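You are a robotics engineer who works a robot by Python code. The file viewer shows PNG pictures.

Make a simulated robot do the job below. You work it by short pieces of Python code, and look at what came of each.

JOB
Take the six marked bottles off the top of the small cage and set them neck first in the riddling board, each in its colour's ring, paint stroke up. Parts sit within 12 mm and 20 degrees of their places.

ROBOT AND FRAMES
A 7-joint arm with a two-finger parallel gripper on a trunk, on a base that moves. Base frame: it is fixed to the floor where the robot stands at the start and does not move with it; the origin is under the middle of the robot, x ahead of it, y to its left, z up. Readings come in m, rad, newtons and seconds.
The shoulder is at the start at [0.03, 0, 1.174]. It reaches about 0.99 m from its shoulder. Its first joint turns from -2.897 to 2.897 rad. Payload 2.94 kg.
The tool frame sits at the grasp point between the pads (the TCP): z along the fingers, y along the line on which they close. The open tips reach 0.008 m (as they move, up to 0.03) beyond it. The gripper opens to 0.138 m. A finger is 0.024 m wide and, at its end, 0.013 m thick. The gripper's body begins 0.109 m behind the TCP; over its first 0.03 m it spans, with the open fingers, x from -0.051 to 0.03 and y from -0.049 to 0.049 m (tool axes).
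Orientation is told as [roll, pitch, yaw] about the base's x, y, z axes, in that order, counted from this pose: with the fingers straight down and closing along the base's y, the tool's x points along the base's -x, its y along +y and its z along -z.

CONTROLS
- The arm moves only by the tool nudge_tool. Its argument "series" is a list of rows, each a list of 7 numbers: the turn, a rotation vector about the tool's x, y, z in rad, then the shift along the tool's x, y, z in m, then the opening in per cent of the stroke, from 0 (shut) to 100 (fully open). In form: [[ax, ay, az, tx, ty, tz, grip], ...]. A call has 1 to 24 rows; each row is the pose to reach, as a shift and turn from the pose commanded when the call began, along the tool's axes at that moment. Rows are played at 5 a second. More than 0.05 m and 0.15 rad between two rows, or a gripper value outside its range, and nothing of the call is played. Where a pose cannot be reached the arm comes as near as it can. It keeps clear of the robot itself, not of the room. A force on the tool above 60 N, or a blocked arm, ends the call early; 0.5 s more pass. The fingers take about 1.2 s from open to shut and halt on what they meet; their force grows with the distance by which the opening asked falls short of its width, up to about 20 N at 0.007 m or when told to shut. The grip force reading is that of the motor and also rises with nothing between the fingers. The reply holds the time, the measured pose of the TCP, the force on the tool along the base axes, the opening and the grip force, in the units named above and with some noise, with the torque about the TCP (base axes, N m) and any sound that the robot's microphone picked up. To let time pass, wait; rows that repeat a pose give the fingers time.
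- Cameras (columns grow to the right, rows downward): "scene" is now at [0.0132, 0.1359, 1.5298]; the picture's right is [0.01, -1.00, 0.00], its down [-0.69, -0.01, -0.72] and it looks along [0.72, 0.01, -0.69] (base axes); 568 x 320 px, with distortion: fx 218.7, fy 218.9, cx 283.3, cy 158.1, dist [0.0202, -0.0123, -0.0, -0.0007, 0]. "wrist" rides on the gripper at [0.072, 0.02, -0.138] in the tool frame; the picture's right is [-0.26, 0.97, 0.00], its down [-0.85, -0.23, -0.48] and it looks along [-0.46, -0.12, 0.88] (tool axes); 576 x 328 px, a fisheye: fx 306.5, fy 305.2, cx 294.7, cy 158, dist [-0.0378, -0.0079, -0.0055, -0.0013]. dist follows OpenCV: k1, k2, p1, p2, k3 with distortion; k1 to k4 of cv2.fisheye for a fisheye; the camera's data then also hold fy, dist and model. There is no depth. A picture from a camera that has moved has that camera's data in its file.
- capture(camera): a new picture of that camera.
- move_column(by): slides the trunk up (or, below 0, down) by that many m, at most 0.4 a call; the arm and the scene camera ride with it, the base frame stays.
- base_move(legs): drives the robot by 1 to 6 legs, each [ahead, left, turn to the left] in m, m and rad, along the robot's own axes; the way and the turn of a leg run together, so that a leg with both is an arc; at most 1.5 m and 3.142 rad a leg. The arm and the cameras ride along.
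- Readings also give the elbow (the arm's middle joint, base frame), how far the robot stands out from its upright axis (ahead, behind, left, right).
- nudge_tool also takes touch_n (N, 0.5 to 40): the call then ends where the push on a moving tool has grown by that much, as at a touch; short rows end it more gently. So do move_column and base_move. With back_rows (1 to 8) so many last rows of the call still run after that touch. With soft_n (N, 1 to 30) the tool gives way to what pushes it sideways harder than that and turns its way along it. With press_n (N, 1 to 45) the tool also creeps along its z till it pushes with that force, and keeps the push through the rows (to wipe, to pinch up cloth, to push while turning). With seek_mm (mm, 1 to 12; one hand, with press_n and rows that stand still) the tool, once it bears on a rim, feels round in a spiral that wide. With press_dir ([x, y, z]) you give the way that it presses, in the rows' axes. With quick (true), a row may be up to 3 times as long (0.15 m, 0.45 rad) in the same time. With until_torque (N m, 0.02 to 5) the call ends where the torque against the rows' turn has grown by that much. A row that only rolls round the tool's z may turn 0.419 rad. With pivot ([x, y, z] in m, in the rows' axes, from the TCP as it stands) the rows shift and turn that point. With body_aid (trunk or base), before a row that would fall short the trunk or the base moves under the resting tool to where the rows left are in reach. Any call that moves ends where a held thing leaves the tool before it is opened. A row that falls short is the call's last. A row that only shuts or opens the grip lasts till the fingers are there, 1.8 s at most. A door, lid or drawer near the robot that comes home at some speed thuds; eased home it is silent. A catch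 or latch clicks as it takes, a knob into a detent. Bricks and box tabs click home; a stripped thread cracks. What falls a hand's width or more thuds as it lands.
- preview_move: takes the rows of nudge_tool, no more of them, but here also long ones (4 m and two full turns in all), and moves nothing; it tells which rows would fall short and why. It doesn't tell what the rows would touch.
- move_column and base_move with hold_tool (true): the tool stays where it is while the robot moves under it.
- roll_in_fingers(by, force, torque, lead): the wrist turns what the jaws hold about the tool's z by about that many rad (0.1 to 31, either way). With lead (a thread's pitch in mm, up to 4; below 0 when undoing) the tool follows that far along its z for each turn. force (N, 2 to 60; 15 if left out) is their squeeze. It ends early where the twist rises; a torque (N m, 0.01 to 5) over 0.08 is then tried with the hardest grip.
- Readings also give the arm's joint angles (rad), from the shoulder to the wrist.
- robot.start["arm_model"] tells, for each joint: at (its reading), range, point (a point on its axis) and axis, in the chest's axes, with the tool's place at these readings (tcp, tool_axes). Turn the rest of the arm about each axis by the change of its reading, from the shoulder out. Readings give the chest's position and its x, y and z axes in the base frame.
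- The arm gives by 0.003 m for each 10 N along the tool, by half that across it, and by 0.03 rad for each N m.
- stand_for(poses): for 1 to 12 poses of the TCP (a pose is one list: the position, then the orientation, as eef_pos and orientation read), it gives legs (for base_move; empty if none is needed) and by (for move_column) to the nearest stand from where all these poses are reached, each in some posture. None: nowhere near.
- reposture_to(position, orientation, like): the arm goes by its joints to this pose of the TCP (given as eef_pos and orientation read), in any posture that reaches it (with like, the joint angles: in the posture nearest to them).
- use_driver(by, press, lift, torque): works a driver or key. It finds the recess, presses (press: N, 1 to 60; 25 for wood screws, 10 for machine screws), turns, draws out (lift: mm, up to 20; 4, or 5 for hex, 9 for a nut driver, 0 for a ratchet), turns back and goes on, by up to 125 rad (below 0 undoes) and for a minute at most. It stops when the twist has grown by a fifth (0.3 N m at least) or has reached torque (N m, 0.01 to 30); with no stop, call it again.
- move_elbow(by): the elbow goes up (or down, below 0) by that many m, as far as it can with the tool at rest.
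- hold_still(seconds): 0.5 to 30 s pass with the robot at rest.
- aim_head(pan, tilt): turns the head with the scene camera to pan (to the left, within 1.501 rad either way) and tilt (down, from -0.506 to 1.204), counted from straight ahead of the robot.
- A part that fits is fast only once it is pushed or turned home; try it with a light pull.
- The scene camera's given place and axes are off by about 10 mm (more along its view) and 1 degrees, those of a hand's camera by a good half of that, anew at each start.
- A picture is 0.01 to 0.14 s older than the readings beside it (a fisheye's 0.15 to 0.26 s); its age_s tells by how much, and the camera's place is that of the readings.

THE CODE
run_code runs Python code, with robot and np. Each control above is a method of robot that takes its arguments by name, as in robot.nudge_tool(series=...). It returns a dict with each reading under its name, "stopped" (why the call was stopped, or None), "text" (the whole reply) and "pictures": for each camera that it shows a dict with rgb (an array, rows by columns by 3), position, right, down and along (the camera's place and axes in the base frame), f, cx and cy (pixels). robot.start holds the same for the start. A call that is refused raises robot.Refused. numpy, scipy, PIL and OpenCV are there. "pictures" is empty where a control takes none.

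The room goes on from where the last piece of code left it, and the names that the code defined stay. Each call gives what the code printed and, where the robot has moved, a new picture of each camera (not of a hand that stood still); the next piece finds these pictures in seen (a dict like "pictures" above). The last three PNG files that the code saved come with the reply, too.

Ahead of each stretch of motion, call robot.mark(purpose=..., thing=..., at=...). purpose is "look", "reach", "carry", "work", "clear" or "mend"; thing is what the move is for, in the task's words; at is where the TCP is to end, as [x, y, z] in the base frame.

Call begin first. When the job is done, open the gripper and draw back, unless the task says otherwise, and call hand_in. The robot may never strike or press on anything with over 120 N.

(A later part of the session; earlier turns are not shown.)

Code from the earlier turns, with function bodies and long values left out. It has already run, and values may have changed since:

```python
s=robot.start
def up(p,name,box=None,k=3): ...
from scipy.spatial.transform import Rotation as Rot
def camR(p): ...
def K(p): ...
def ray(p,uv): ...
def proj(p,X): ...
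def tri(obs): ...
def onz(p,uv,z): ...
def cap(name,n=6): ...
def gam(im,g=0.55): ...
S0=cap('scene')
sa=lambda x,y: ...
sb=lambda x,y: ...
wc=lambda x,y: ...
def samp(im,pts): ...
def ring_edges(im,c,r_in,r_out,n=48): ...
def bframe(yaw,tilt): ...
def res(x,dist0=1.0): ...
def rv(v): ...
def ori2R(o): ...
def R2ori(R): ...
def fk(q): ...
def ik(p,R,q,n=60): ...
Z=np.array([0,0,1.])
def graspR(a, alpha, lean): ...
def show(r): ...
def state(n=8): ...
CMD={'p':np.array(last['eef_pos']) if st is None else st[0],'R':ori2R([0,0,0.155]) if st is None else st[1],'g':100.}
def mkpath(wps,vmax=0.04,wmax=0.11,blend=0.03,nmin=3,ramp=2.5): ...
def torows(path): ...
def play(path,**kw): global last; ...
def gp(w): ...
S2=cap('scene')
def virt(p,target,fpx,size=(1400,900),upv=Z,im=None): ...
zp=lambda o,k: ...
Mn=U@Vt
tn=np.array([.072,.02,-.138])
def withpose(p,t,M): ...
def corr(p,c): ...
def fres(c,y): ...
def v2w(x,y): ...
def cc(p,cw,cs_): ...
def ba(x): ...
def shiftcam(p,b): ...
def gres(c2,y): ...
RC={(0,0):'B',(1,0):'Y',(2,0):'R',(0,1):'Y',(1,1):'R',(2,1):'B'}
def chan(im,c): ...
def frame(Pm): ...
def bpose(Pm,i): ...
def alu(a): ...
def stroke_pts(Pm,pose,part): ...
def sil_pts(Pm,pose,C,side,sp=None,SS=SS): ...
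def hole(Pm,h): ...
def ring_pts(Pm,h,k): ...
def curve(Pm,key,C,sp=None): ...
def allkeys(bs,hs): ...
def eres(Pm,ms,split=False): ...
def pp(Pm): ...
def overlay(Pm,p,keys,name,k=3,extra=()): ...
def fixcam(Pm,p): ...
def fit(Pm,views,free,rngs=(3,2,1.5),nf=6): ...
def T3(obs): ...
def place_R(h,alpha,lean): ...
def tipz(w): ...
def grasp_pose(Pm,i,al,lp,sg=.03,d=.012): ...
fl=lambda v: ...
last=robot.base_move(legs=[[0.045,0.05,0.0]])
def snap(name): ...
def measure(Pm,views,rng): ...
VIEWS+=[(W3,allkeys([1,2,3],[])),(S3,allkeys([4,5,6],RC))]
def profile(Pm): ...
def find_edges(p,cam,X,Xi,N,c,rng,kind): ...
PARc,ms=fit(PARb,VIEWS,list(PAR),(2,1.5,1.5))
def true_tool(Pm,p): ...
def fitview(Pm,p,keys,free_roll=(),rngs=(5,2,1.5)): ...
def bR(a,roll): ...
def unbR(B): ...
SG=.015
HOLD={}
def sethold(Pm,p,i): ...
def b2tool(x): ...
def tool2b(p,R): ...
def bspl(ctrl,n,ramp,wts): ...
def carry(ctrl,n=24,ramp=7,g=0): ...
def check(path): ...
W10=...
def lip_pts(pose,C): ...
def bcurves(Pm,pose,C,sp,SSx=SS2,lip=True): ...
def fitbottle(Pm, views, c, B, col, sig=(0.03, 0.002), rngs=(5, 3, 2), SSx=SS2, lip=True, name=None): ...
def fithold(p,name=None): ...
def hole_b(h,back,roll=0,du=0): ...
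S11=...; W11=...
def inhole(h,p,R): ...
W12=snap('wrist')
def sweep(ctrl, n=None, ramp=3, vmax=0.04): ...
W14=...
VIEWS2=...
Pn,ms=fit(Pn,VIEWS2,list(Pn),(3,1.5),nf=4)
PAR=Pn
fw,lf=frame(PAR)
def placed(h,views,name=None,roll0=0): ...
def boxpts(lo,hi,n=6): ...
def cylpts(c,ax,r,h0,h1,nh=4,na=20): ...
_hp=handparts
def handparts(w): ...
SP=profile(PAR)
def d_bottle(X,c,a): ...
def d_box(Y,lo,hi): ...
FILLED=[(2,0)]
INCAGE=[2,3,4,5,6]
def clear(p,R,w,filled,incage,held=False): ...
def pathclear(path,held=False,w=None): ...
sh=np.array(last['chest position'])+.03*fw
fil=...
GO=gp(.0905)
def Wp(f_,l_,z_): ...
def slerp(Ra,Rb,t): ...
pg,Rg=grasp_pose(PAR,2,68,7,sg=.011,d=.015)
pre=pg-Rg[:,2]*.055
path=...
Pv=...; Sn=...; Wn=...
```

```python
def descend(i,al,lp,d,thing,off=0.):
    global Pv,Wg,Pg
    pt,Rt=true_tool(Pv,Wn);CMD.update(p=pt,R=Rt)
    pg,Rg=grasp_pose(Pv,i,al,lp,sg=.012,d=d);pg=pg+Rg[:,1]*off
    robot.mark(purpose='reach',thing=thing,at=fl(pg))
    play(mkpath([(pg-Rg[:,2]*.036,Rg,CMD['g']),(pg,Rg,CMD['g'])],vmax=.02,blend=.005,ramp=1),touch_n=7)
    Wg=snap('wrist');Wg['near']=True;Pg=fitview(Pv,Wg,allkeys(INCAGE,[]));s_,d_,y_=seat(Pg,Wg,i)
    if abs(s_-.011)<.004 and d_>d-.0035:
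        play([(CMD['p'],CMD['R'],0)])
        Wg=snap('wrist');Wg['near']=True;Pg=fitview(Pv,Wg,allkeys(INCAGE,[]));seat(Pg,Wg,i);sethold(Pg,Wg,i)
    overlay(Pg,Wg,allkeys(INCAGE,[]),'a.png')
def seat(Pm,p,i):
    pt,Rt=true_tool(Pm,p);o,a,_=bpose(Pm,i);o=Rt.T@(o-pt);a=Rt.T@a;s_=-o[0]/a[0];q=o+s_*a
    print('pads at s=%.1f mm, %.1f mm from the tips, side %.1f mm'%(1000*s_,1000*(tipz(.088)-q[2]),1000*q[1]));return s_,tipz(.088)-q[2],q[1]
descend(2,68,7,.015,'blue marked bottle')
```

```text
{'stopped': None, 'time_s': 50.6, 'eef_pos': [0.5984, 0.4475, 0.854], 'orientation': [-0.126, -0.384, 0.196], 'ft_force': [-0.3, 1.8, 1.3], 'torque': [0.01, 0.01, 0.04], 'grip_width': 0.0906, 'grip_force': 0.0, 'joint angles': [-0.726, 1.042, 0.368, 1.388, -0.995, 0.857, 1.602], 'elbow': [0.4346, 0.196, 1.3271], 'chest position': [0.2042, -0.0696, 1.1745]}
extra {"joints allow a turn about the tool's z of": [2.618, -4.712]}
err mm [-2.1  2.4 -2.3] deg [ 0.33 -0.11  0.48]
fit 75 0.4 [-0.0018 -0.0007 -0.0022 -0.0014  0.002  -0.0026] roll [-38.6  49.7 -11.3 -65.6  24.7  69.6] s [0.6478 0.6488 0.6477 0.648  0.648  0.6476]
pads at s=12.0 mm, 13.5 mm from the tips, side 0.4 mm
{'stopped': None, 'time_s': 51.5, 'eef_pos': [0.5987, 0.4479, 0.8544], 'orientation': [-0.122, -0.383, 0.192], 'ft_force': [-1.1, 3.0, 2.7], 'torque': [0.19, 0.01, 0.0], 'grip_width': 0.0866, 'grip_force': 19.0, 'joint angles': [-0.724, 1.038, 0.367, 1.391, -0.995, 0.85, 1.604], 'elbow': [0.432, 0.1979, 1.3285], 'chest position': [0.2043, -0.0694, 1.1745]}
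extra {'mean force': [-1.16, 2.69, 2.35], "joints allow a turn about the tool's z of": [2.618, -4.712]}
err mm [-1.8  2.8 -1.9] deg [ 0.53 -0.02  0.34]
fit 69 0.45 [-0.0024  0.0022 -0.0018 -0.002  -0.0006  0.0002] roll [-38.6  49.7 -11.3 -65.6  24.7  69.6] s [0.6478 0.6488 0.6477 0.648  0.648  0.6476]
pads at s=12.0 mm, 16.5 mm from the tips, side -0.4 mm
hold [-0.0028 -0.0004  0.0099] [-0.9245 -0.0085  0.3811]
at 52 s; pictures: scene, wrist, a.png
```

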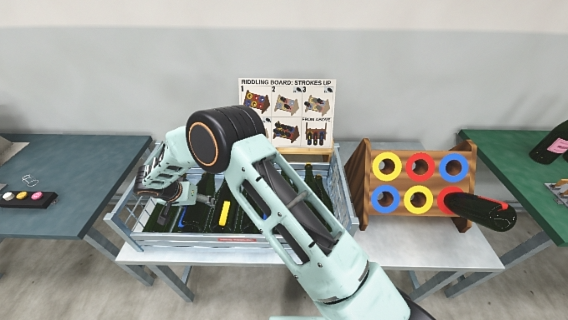

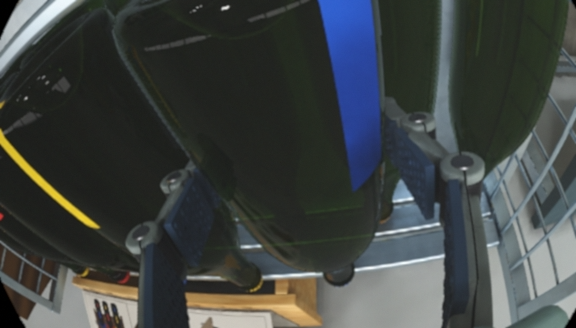

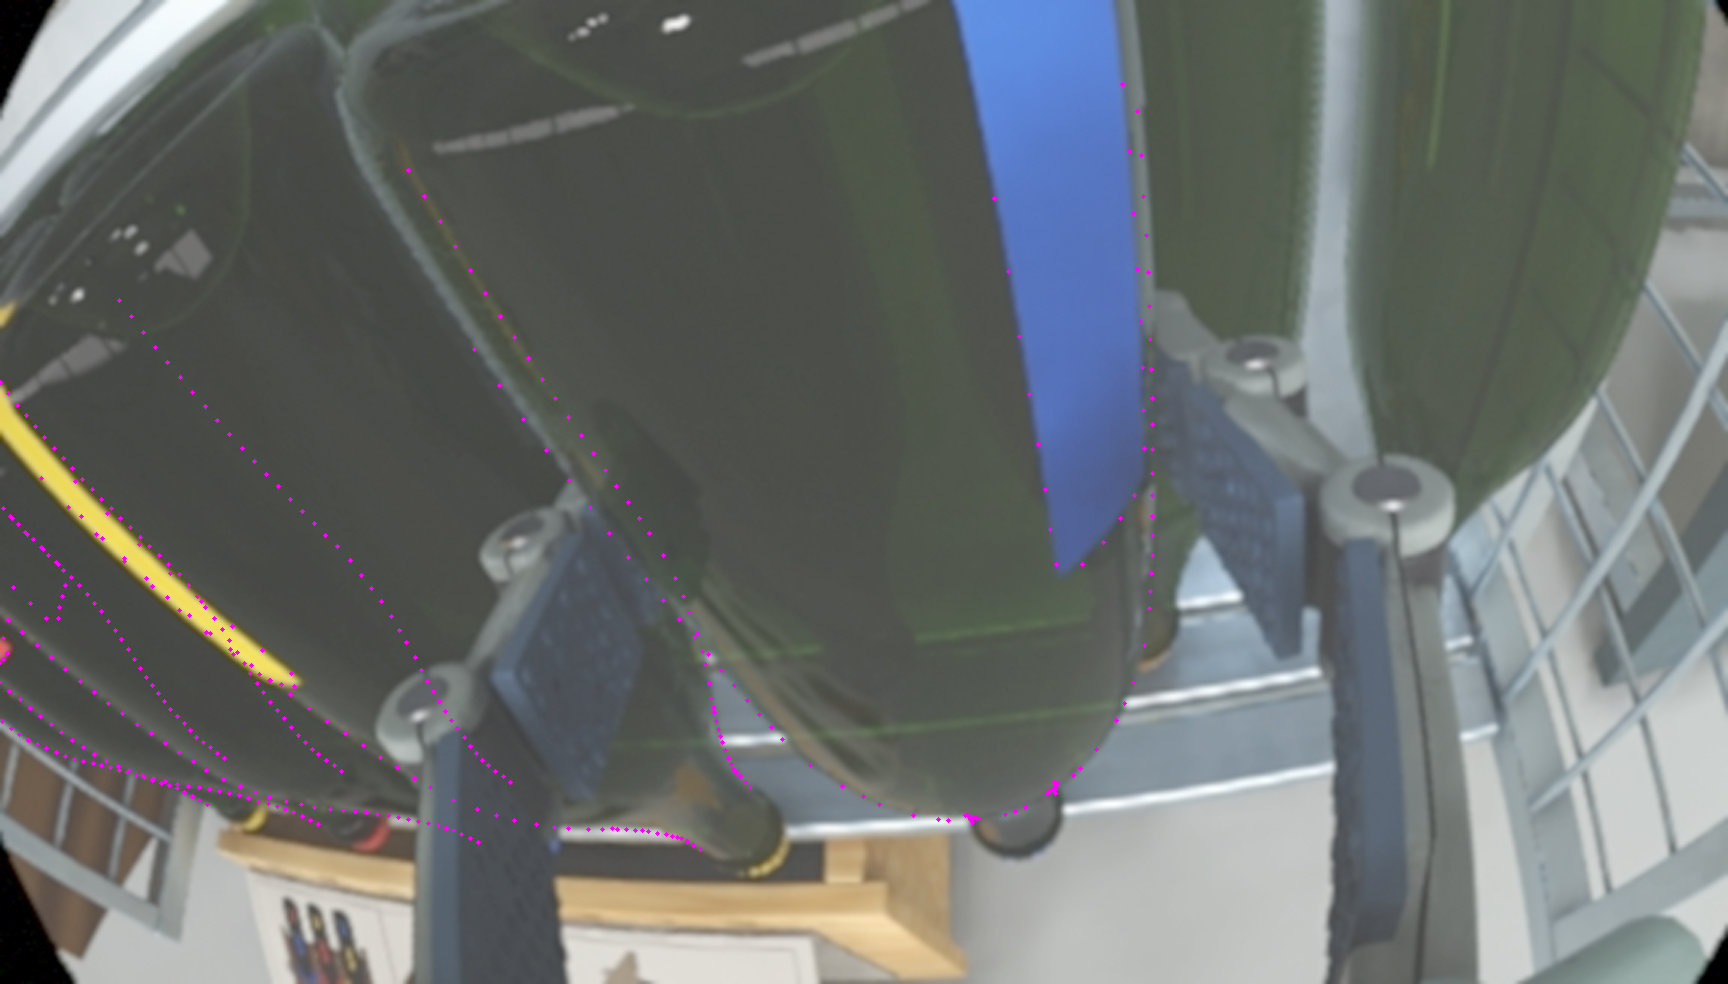

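```python
def lift(i,thing,goal,side=0.,H=.05,n=10):
    x0=tool2b(CMD['p'],CMD['R']);x=x0+[0,side,H,0,0,0]
    robot.mark(purpose='carry',thing=thing,at=fl(goal))
    path,X=carry([x],n=n,ramp=(n-2,3));play(path)
    R=ori2R(last['orientation']);tq=last['torque'];d=np.array([tq[1],-tq[0]])/15.5-(R@HOLD['c'])[:2];a=(R@HOLD['B'][:,0])[:2];print('CoM s',SG+d@a/(a@a))
    ok=not last['stopped'] and last['grip_width']>.0855 and -18<last['ft_force'][2]<-13.5
    if ok and i in INCAGE: INCAGE.remove(i)
    return ok
def look_hole(h):
    global Wh,Ph
    Wh=snap('wrist');Wh['near']=True;Ph=fitview(PAR,Wh,allkeys([],RC),rngs=(3,2,1.5))
    pt,Rt=true_tool(Ph,Wh);inhole(h,pt,Rt);c=pt+Rt@HOLD['c'];a,ro=unbR(Rt@HOLD['B'])
    overlay(Ph,Wh,allkeys([],RC),'a.png',extra=[cv[0] for k,cv in bcurves(PAR,(c-SG*a,a,ro),fixcam(Ph,Wh)['position'],SP)])
h=(0,0)
if lift(2,'blue marked bottle',b2tool(hole_b(h,.1))[0],side=.004):
    x0=tool2b(CMD['p'],CMD['R'])
    path,X=carry([[x0[0]-.01,x0[1],1.0,0,x0[4],0],[.60,.10,1.04,8,30,0],[.52,-.15,1.09,27,10,0],hole_b(h,.32),hole_b(h,.235)],n=24,ramp=6)
    if pathclear(path[3:],True)>8 and check(path):
        play(path);look_hole(h)
```

```text
max step 0.009 max acc 0.11
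{'stopped': None, 'time_s': 54.6, 'eef_pos': [0.6004, 0.4502, 0.9032], 'orientation': [-0.127, -0.376, 0.191], 'ft_force': [0.6, 0.3, -15.8], 'torque': [0.02, 0.11, -0.01], 'grip_width': 0.0866, 'grip_force': 19.6, 'joint angles': [-0.707, 0.96, 0.4, 1.386, -0.93, 0.925, 1.532], 'elbow': [0.4274, 0.1809, 1.3547], 'chest position': [0.2055, -0.0671, 1.1744]}
extra {"joints allow a turn about the tool's z of": [2.618, -4.712]}
err mm [ 0.4  1.1 -3.1] deg [0.19 0.33 0.17]
CoM s 0.01557325466242962
max step 0.044 max acc 0.45
clearance [(2.9, 13, 'bottle', 'wallR'), (22.0, 20, 'bottle', 'board'), (39.5, 20, 'bottle', 'sideL'), (56.2, 0, 'bottle', 'b3'), (61.4, 0, 'fing', 'b3'), (64.8, 0, 'bottle', 'sheet')]
at 55 s; pictures: scene, wrist
```

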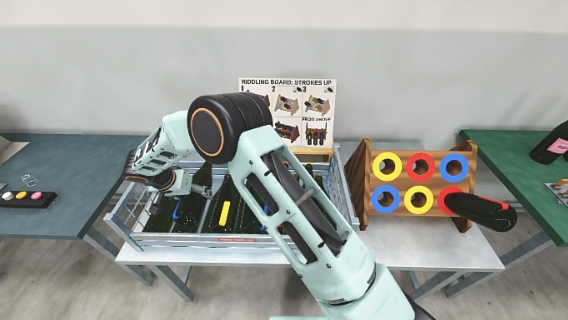

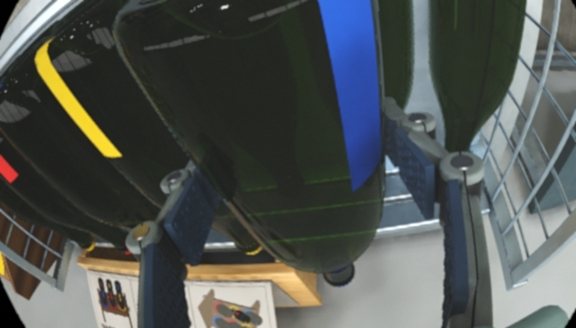

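```python
x0=tool2b(CMD['p'],CMD['R'])
e1=hole_b(h,.315,du=.02);e1[3]=37
path,X=carry([[x0[0]-.01,x0[1]-.01,.99,0,x0[4],0],[.60,.10,1.045,5,32,0],[.53,-.2,1.105,20,10,0],e1,hole_b(h,.24)],n=24,ramp=6)
if pathclear(path[3:],True)>20 and check(path):
    play(path);look_hole(h)
```

```text
max step 0.044 max acc 0.44
clearance [(27.0, 20, 'bottle', 'board'), (38.5, 13, 'bottle', 'wallR'), (41.0, 20, 'bottle', 'sideL'), (49.6, 0, 'bottle', 'b3'), (57.0, 0, 'fing', 'b3'), (65.3, 0, 'bottle', 'sheet')]
every row is in reach
{'stopped': None, 'time_s': 61.4, 'eef_pos': [0.5667, -0.2748, 1.0006], 'orientation': [0.617, 0.385, -0.129], 'ft_force': [0.5, -0.9, -15.2], 'torque': [-0.09, 0.01, 0.03], 'grip_width': 0.0866, 'grip_force': 19.5, 'joint angles': [0.511, 0.812, -0.592, 1.597, 0.585, 1.614, -0.908], 'elbow': [0.4907, -0.1792, 1.4004], 'chest position': [0.206, -0.0687, 1.1735]}
extra {"joints allow a turn about the tool's z of": [4.189, -3.491]}
err mm [ 4.4 -0.9 -7. ] deg [ 0.42 -0.21  0.33]
fit 48 0.14 [-0.0027  0.0004  0.0003  0.0001  0.0016 -0.0012] roll [-38.6  47.2 -11.3 -65.6  24.7  69.6] s [0.6478 0.6482 0.6477 0.648  0.648  0.6476]
balance pt (right,up,in) mm [   2.3   -1.2 -231.2] at face [ 1.2 -0.4 -0. ] lip [  1.4  -0.5 -29.2] roll -0.2
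contact force (right,up,in) [1.  0.5 0.1]
at 61 s; pictures: scene, wrist, a.png
```

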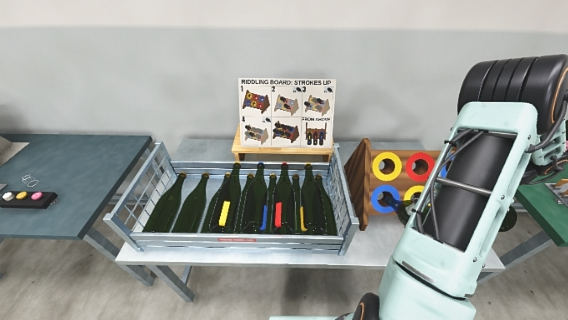

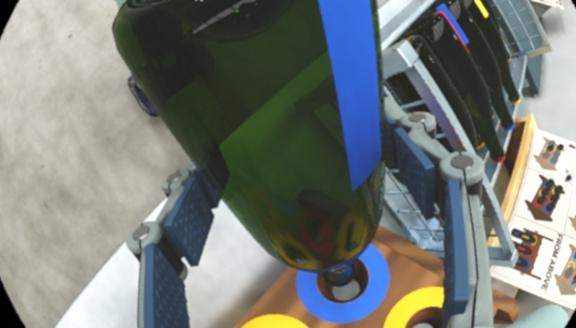

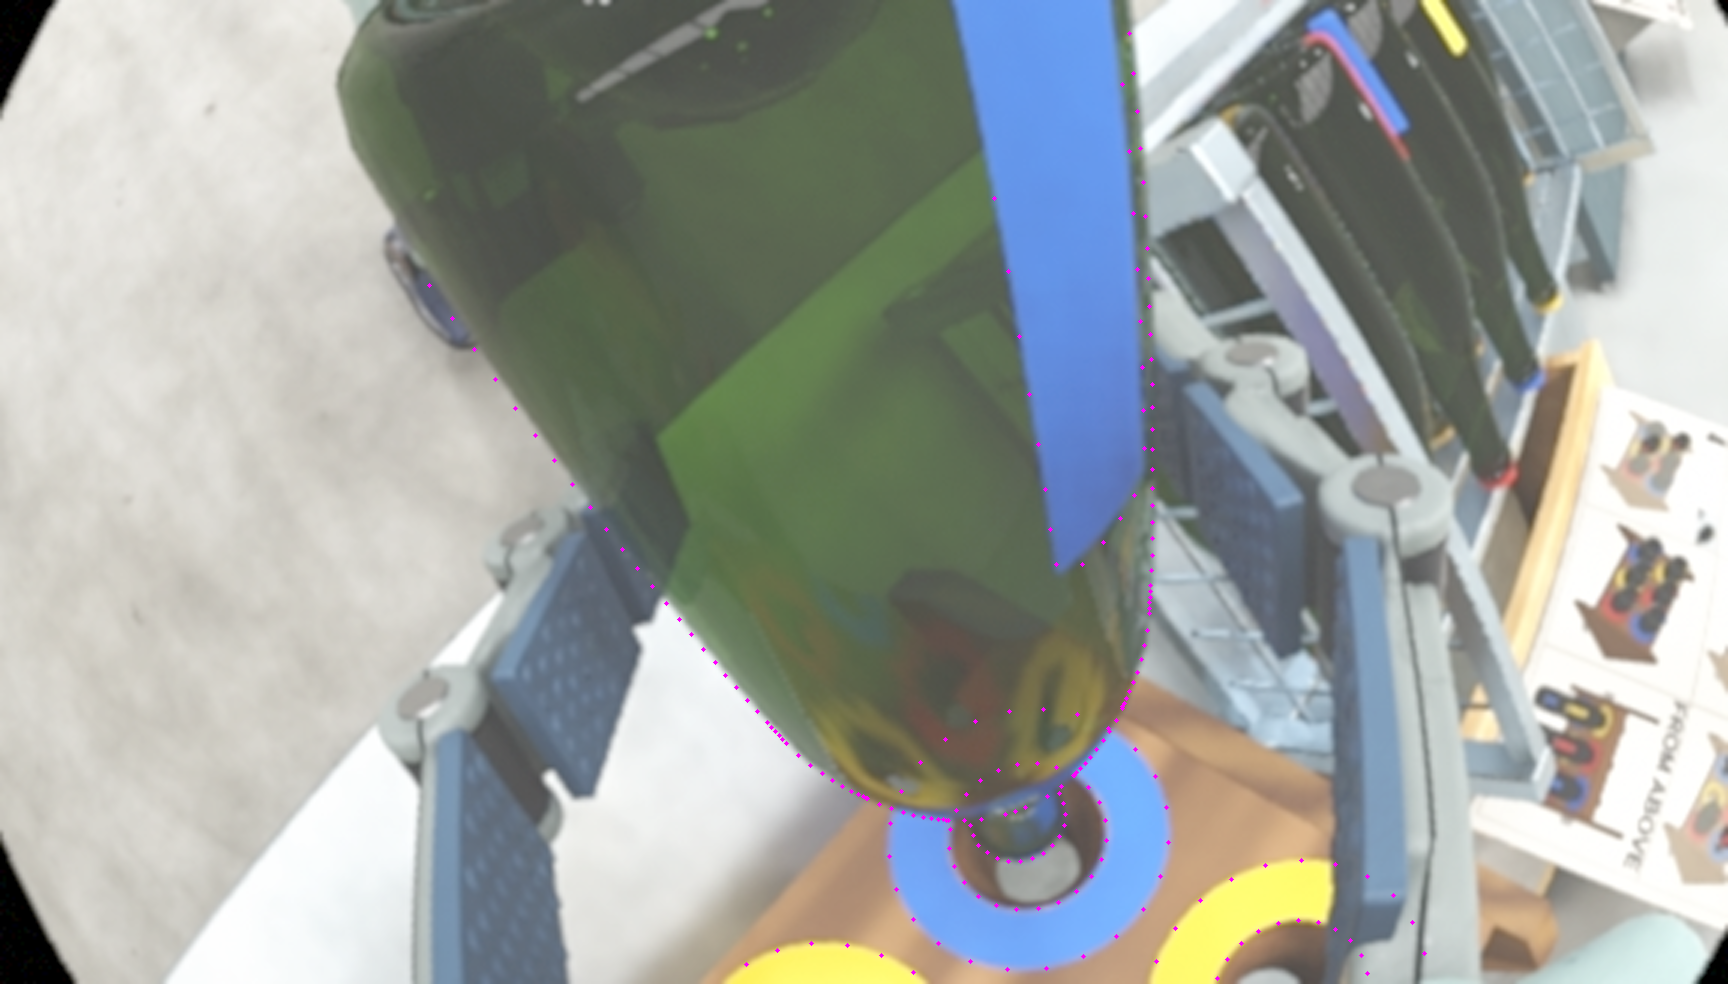

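```python
_show=show
def insert(h,thing,roll=0):
    pt,Rt=true_tool(Ph,Wh);CMD.update(p=pt,R=Rt)
    path=mkpath([(*b2tool(hole_b(h,.205,roll)),0),(*b2tool(hole_b(h,.088,roll)),0)],vmax=.02,blend=.005,ramp=1)
    robot.mark(purpose='carry',thing=thing,at=fl(b2tool(hole_b(h,.1,roll))[0]))
    if check(path): play(path,touch_n=5);look_hole(h)
insert(h,'blue marked bottle')
```

```text
every row is in reach
time_s: 67.5
eef_pos: [0.6669, -0.2565, 0.9164]
orientation: [0.614, 0.394, -0.137]
ft_force: [1.6, -2.1, -13.5]
torque: [-0.01, -0.08, 0.06]
grip_width: 0.0866
grip_force: 19.1
joint angles: [0.503, 1.093, -0.494, 1.264, 0.726, 1.616, -0.744]
elbow: [0.5412, -0.1908, 1.3121]
joints allow a turn about the tool's z of: [4.014, -3.316]
trunk travel left (down, up): [-0.393, 0.06]
robot x, y, heading: [0.2011, -0.0664, 0.157]
stands out: [0.513, 0.283, 0.283, 0.491]
chest position: [0.2064, -0.0696, 1.1739]
chest axes: [[0.9879, 0.1548, -0.0011], [-0.1548, 0.9879, 0.0007], [0.0012, -0.0006, 1.0]]
head pan, tilt: [0.01, 0.764]
stopped in row 9: the force on the tool changed by as much as was asked; the commanded pose now lies on the row's line, as far along as the tool got
{'stopped': "stopped in row 9: the force on the tool changed by as much as was asked; the commanded pose now lies on the row's line, as far along as the tool got", 'time_s': 67.5, 'eef_pos': [0.6669, -0.2565, 0.9164], 'orientation': [0.614, 0.394, -0.137], 'ft_force': [1.6, -2.1, -13.5], 'torque': [-0.01, -0.08, 0.06], 'grip_width': 0.0866, 'grip_force': 19.1, 'joint angles': [0.503, 1.093, -0.494, 1.264, 0.726, 1.616, -0.744], 'elbow': [0.5412, -0.1908, 1.3121], 'chest position': [0.2064, -0.0696, 1.1739]}
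extra {"joints allow a turn about the tool's z of": [4.014, -3.316], 'stopped in row 9': "the force on the tool changed by as much as was asked; the commanded pose now lies on the row's line, as far along as the tool got"}
err mm [0. 0. 0.] deg [0. 0. 0.]
fit 45 0.21 [-0.0007 -0.0002  0.0007  0.0009  0.002  -0.0008] roll [-38.6  47.2 -11.3 -65.6  24.7  69.6] s [0.6478 0.6482 0.6477 0.648  0.648  0.6476]
balance pt (right,up,in) mm [  0.2   0.2 -99.1] at face [-0.  -0.5 -0. ] lip [ -0.3  -1.1 102.9] roll -0.3
contact force (right,up,in) [ 2.3  2.4 -0.3]
at 68 s; pictures: scene, wrist, a.png
```

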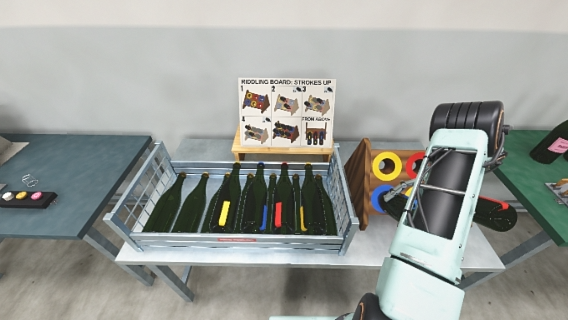

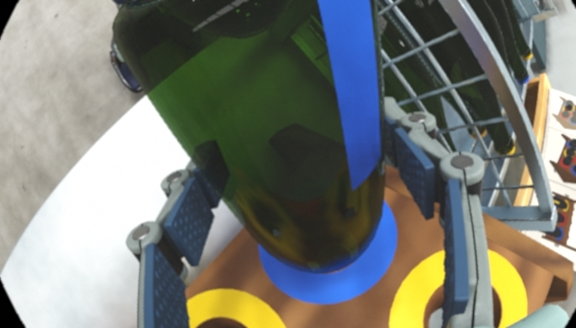

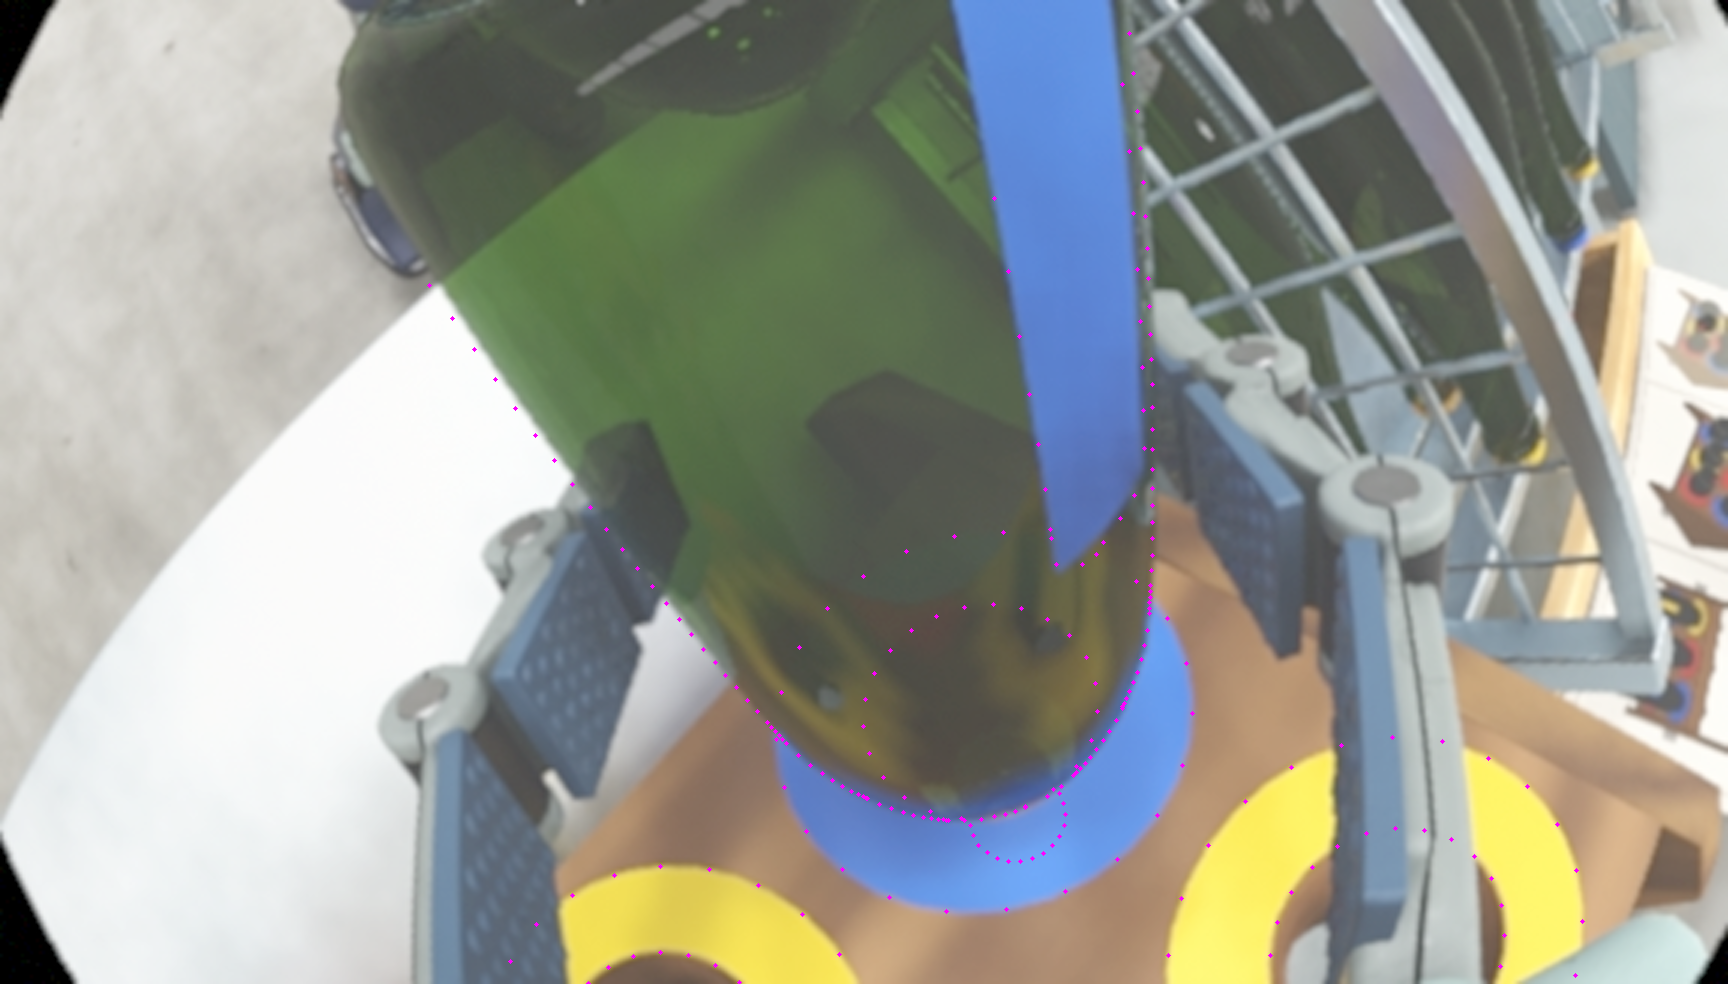

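```python
def show(r):
    print({k:r[k] for k in('stopped','time_s','eef_pos','ft_force','torque','grip_width','grip_force','joint angles') if k in r})
    ex={k:v for k,v in r.items() if k not in s and not k.startswith(('joints allow','stopped in'))}
    if ex: print('extra',ex)
def release(h,thing,w):
    pt,Rt=true_tool(Ph,Wh);CMD.update(p=pt,R=Rt)
    robot.mark(purpose='clear',thing=thing,at=fl(pt))
    play([(CMD['p'],CMD['R'],gp(w))]);FILLED.append(h)
    return np.linalg.norm(last['ft_force'])<3.5
def approach(i,al,lp,thing,mid,out=.2,w=None):
    global Wn,Sn,Pv
    g=GO if w is None else gp(w)
    pg,Rg=grasp_pose(PAR,i,al,lp,sg=.012,d=.015);p,R=CMD['p'],CMD['R']
    path=sweep([(p-R[:,2]*.08,R,CMD['g']),(p-R[:,2]*.12,R,CMD['g']),(p-R[:,2]*out+Z*.02,R,CMD['g'])]+[(m,slerp(R,Rg,t),g) for m,t in mid]+[(pg-Rg[:,2]*.2,Rg,g),(pg-Rg[:,2]*.057,Rg,g)],vmax=.048)
    print(len(path));pathclear(path[:5]);c=pathclear(path[5:-2])
    robot.mark(purpose='reach',thing=thing,at=fl(pg))
    if c>15 and len(path)<=24 and check(path):
        play(path);Wn=snap('wrist');Wn['near']=True;Sn=snap('scene')
        Pv=fitview(PAR,Wn,allkeys(INCAGE,[]),(i,));overlay(Pv,Wn,allkeys(INCAGE,[]),'a.png');up(gam(Sn['rgb'],.7),'b.png')
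        pt,Rt=true_tool(Pv,Wn);print(1000*Rt.T@(pg-pt),np.degrees(Rot.from_matrix(Rt.T@Rg).as_rotvec()))
if release(h,'blue marked bottle',.104):
    approach(3,67,7,'yellow marked bottle',[(Wp(.64,-.2,1.12),.5)],out=.17)
```

```text
{'stopped': None, 'time_s': 69.0, 'eef_pos': [0.666, -0.256, 0.9148], 'ft_force': [-0.7, 0.1, -0.5], 'torque': [0.03, 0.0, 0.0], 'grip_width': 0.1044, 'grip_force': 0.0, 'joint angles': [0.504, 1.098, -0.492, 1.26, 0.726, 1.618, -0.742]}
extra {'mean force': [0.42, -0.33, -2.3]}
err mm [-3.3  2.9 -2.2] deg [ 0.15 -0.08 -0.04]
23
clearance [(7.7, 0, 'fing', (0, 0)), (58.7, 0, 'cam', (0, 0)), (62.2, 0, 'body', (0, 0)), (66.2, 3, 'fing', (2, 0)), (78.1, 0, 'fing', 'sideL'), (87.6, 1, 'body', (2, 0))]
clearance [(36.1, 15, 'fing', 'b3'), (46.8, 15, 'fing', 'b4'), (53.8, 1, 'fing', (0, 0)), (90.6, 15, 'fing', 'rail'), (101.6, 6, 'fing', 'wallR'), (126.6, 15, 'fing', 'b5')]
every row is in reach
{'stopped': None, 'time_s': 74.2, 'eef_pos': [0.5866, 0.3479, 0.9073], 'ft_force': [0.0, 0.2, 0.2], 'torque': [0.01, 0.01, 0.0], 'grip_width': 0.0909, 'grip_force': 0.0, 'joint angles': [-1.091, 0.733, -0.248, 1.817, -0.487, 0.501, 1.325]}
err mm [-4.3  2.7 -1. ] deg [ 0.17 -0.13  0.16]
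fit 109 0.34 [-0.0011 -0.0008 -0.0053  0.0005  0.0013  0.    ] roll [-38.6  47.2 -12.3 -65.6  24.7  69.6] s [0.6478 0.6482 0.6486 0.648  0.648  0.6476]
[-2.1945 -1.3841 56.8081] [-0.0678  0.2313  0.1283]
at 74 s; pictures: scene, wrist, a.png, b.png
```

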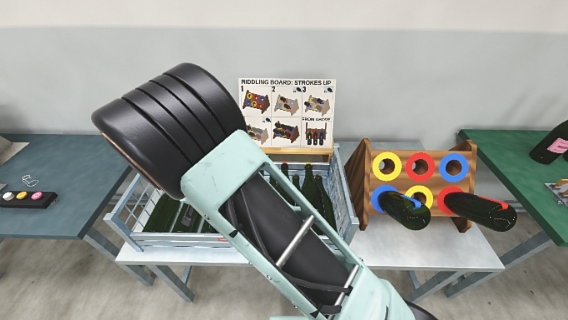

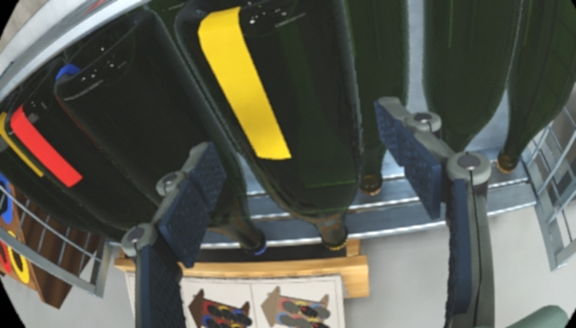

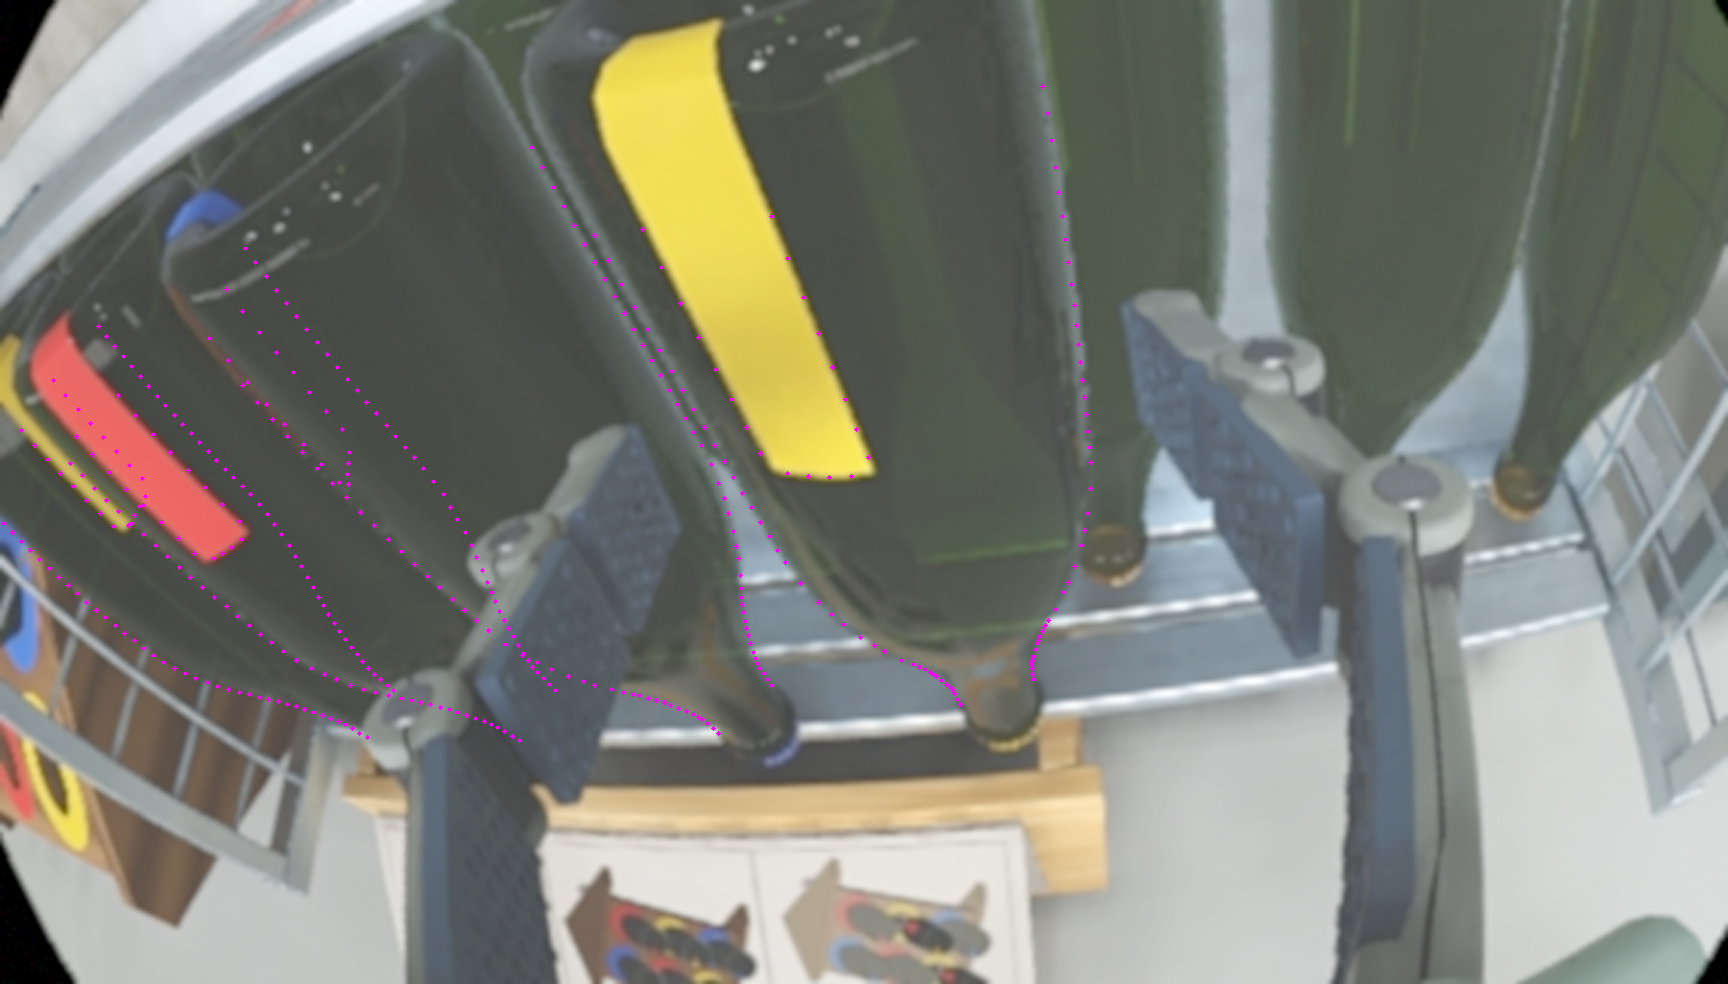

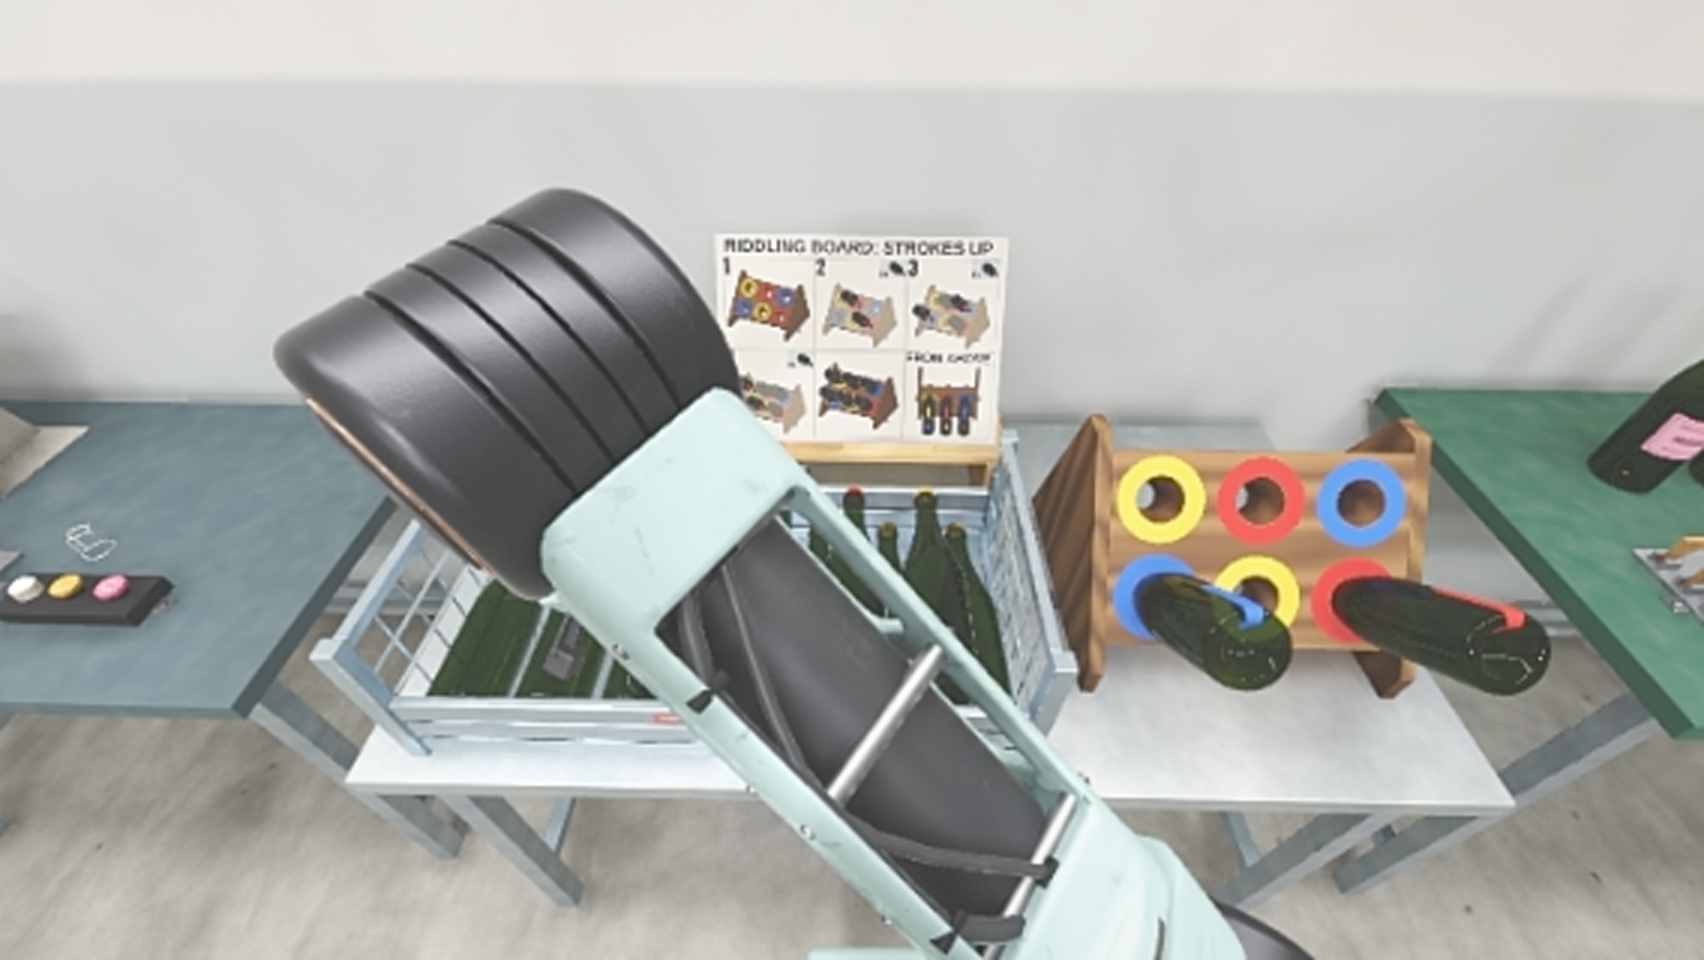

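```python
descend(3,67,7,.015,'yellow marked bottle')
def simq(path):
    q=np.array(last['joint angles']);ch=np.array(last['chest position']);Rc=np.array(last['chest axes']).T;Q=[q]
    for p,R,g in path: q,e=ik(Rc.T@(p-ch),Rc.T@R,q);Q.append(q)
    Q=np.array(Q);print('min|q6|',abs(Q[:,5]).min().round(2),'max dq',abs(np.diff(Q,axis=0)).max(0).round(2),'end',Q[-1].round(2))
```

```text
{'stopped': None, 'time_s': 76.8, 'eef_pos': [0.6133, 0.3444, 0.856], 'ft_force': [0.5, 0.0, -0.2], 'torque': [0.0, 0.02, -0.03], 'grip_width': 0.0909, 'grip_force': 0.1, 'joint angles': [-1.047, 0.864, -0.258, 1.758, -0.49, 0.417, 1.323]}
err mm [-1.5  2.3 -0.2] deg [ 0.17 -0.13  0.16]
fit 83 0.35 [-0.0038  0.0022  0.001  -0.0021  0.0019  0.0001] roll [-38.6  47.2 -12.3 -65.6  24.7  69.6] s [0.6478 0.6482 0.6486 0.648  0.648  0.6476]
pads at s=13.7 mm, 12.4 mm from the tips, side 0.7 mm
{'stopped': None, 'time_s': 78.0, 'eef_pos': [0.6133, 0.3446, 0.8563], 'ft_force': [-0.3, 3.1, -0.3], 'torque': [-0.02, 0.05, 0.02], 'grip_width': 0.0869, 'grip_force': 19.8, 'joint angles': [-1.042, 0.862, -0.253, 1.756, -0.489, 0.419, 1.316]}
extra {'mean force': [-0.66, 1.4, 0.15]}
err mm [-1.5  2.5  0.1] deg [ 0.19 -0.01  0.01]
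fit 77 0.36 [-0.0029  0.0028  0.0021 -0.0019  0.0004  0.0016] roll [-38.6  47.2 -12.3 -65.6  24.7  69.6] s [0.6478 0.6482 0.6486 0.648  0.648  0.6476]
pads at s=13.1 mm, 14.8 mm from the tips, side -0.3 mm
hold [-0.0017 -0.0003  0.0112] [-0.9194  0.001   0.3934]
at 78 s; pictures: scene, wrist, a.png
```

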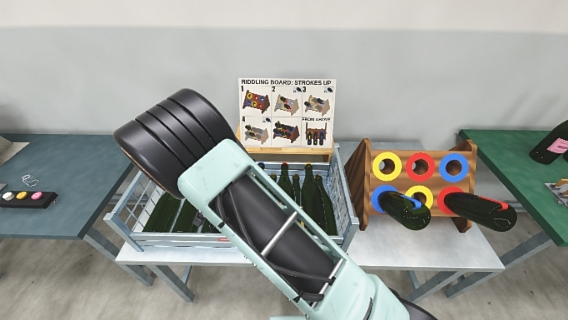

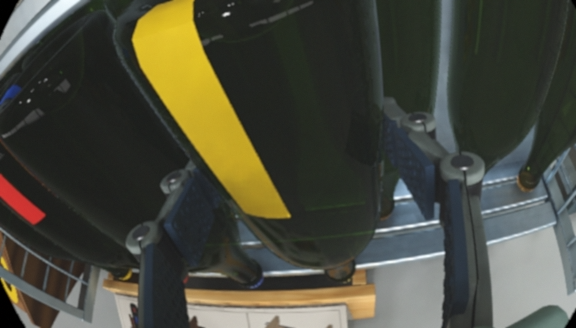

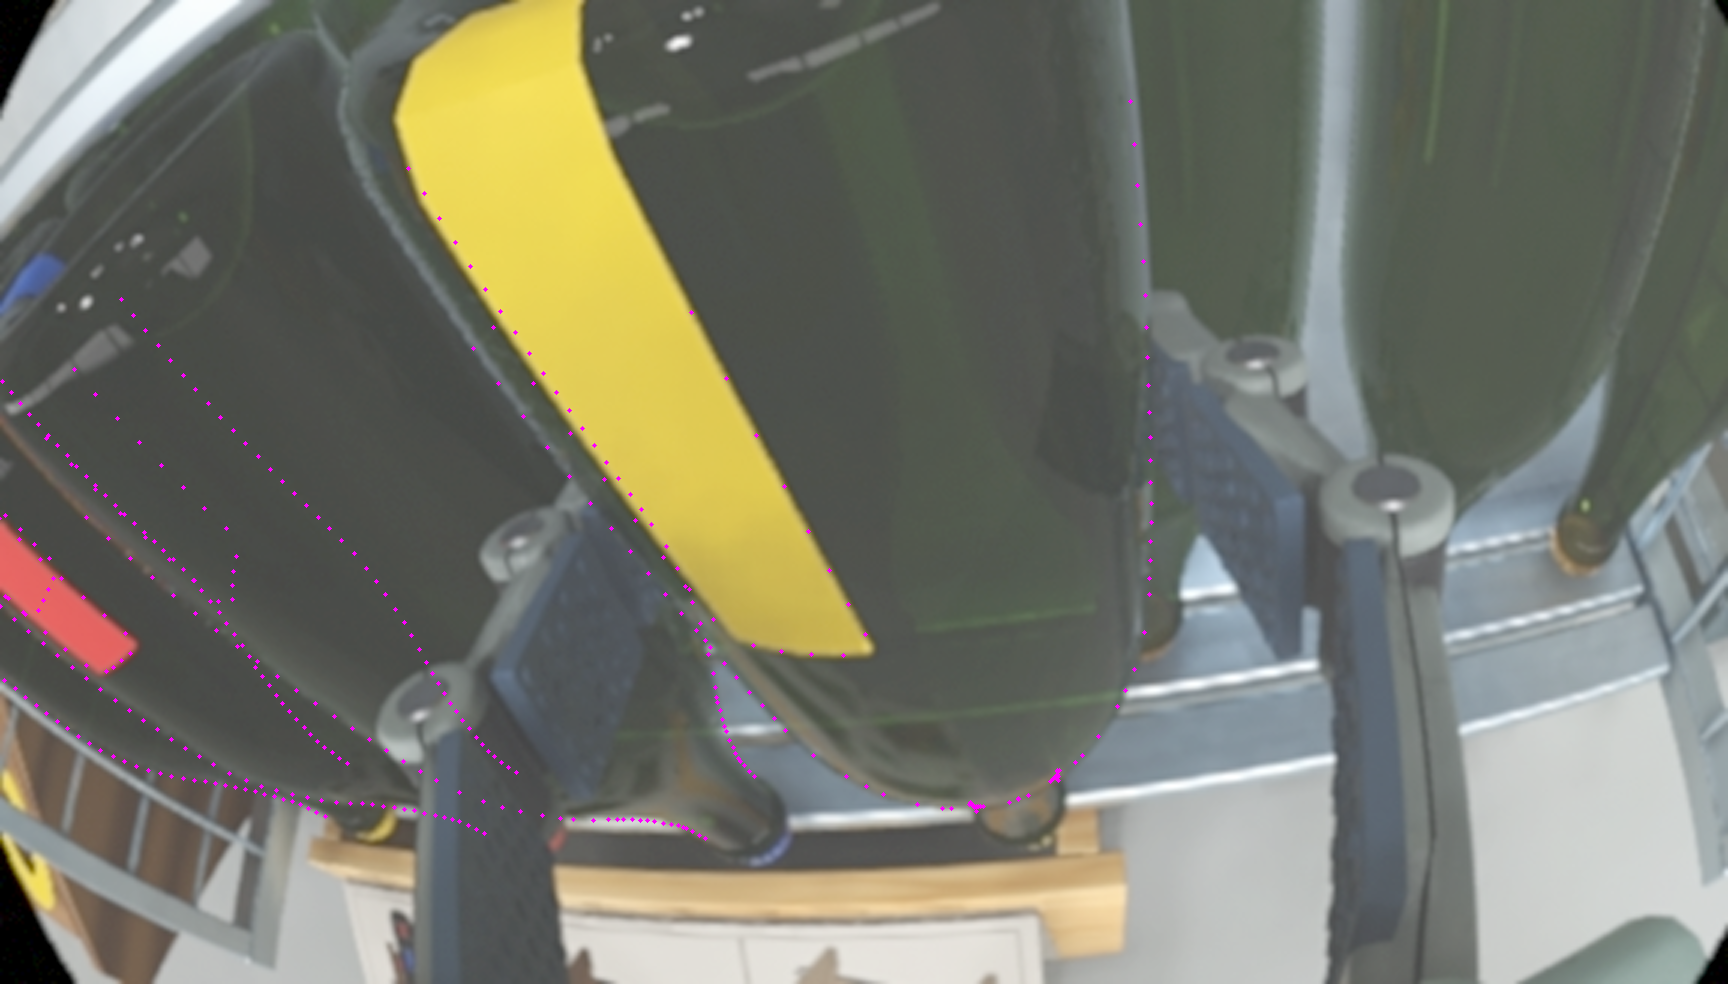

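```python
h=(1,0)
if lift(3,'yellow marked bottle',b2tool(hole_b(h,.1))[0],side=.004):
    x0=tool2b(CMD['p'],CMD['R'])
    e1=hole_b(h,.28,-3,du=.13);e1[3]=31
    path,X=carry([[x0[0]-.01,x0[1]-.01,.99,0,x0[4],0],[.62,.02,1.06,7,-10,0],[.58,-.28,1.125,20,-5,0],e1,hole_b(h,.26,-2,du=.04),hole_b(h,.24,-2)],n=24,ramp=6)
    simq(path)
    if pathclear(path[3:],True)>18 and check(path):
        play(path);look_hole(h)
```

```text
max step 0.009 max acc 0.11
{'stopped': None, 'time_s': 80.9, 'eef_pos': [0.6133, 0.3485, 0.9075], 'ft_force': [0.2, -0.3, -14.9], 'torque': [-0.02, 0.14, 0.0], 'grip_width': 0.0869, 'grip_force': 19.9, 'joint angles': [-1.021, 0.75, -0.223, 1.763, -0.466, 0.518, 1.251]}
err mm [-0.9  2.5  1.3] deg [0.14 0.28 0.07]
CoM s 0.018235278359188818
max step 0.047 max acc 0.63
min|q6| 0.52 max dq [0.1  0.12 0.07 0.09 0.06 0.06 0.17] end [ 0.12  0.59 -0.74  1.85  0.    0.84 -0.92]
clearance [(27.0, 20, 'bottle', 'board'), (32.7, 20, 'fing', (2, 0)), (35.1, 20, 'fing', (0, 0)), (38.0, 20, 'bottle', (0, 0)), (38.0, 19, 'bottle', (2, 0)), (46.2, 11, 'bottle', 'sideL')]
every row is in reach
{'stopped': None, 'time_s': 86.7, 'eef_pos': [0.5775, -0.3868, 1.0077], 'ft_force': [-1.0, -0.2, -16.1], 'torque': [0.03, -0.01, -0.01], 'grip_width': 0.0869, 'grip_force': 19.5, 'joint angles': [0.14, 0.578, -0.714, 1.861, -0.024, 0.836, -0.894]}
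err mm [-3.4  2.3 -1.9] deg [ 0.28  0.01 -0.14]
fit 71 0.15 [-0.0026 -0.0002  0.0022 -0.0008  0.002  -0.0006] roll [-38.6  47.2 -11.3 -65.6  24.7  69.6] s [0.6478 0.6482 0.6477 0.648  0.648  0.6476]
balance pt (right,up,in) mm [  -0.9   -0.1 -239.6] at face [-0.7  0.6 -0. ] lip [ -0.7   0.5 -37.6] roll -2.2
contact force (right,up,in) [ 0.1 -1.1 -0.4]
at 87 s; pictures: scene, wrist, a.png
```

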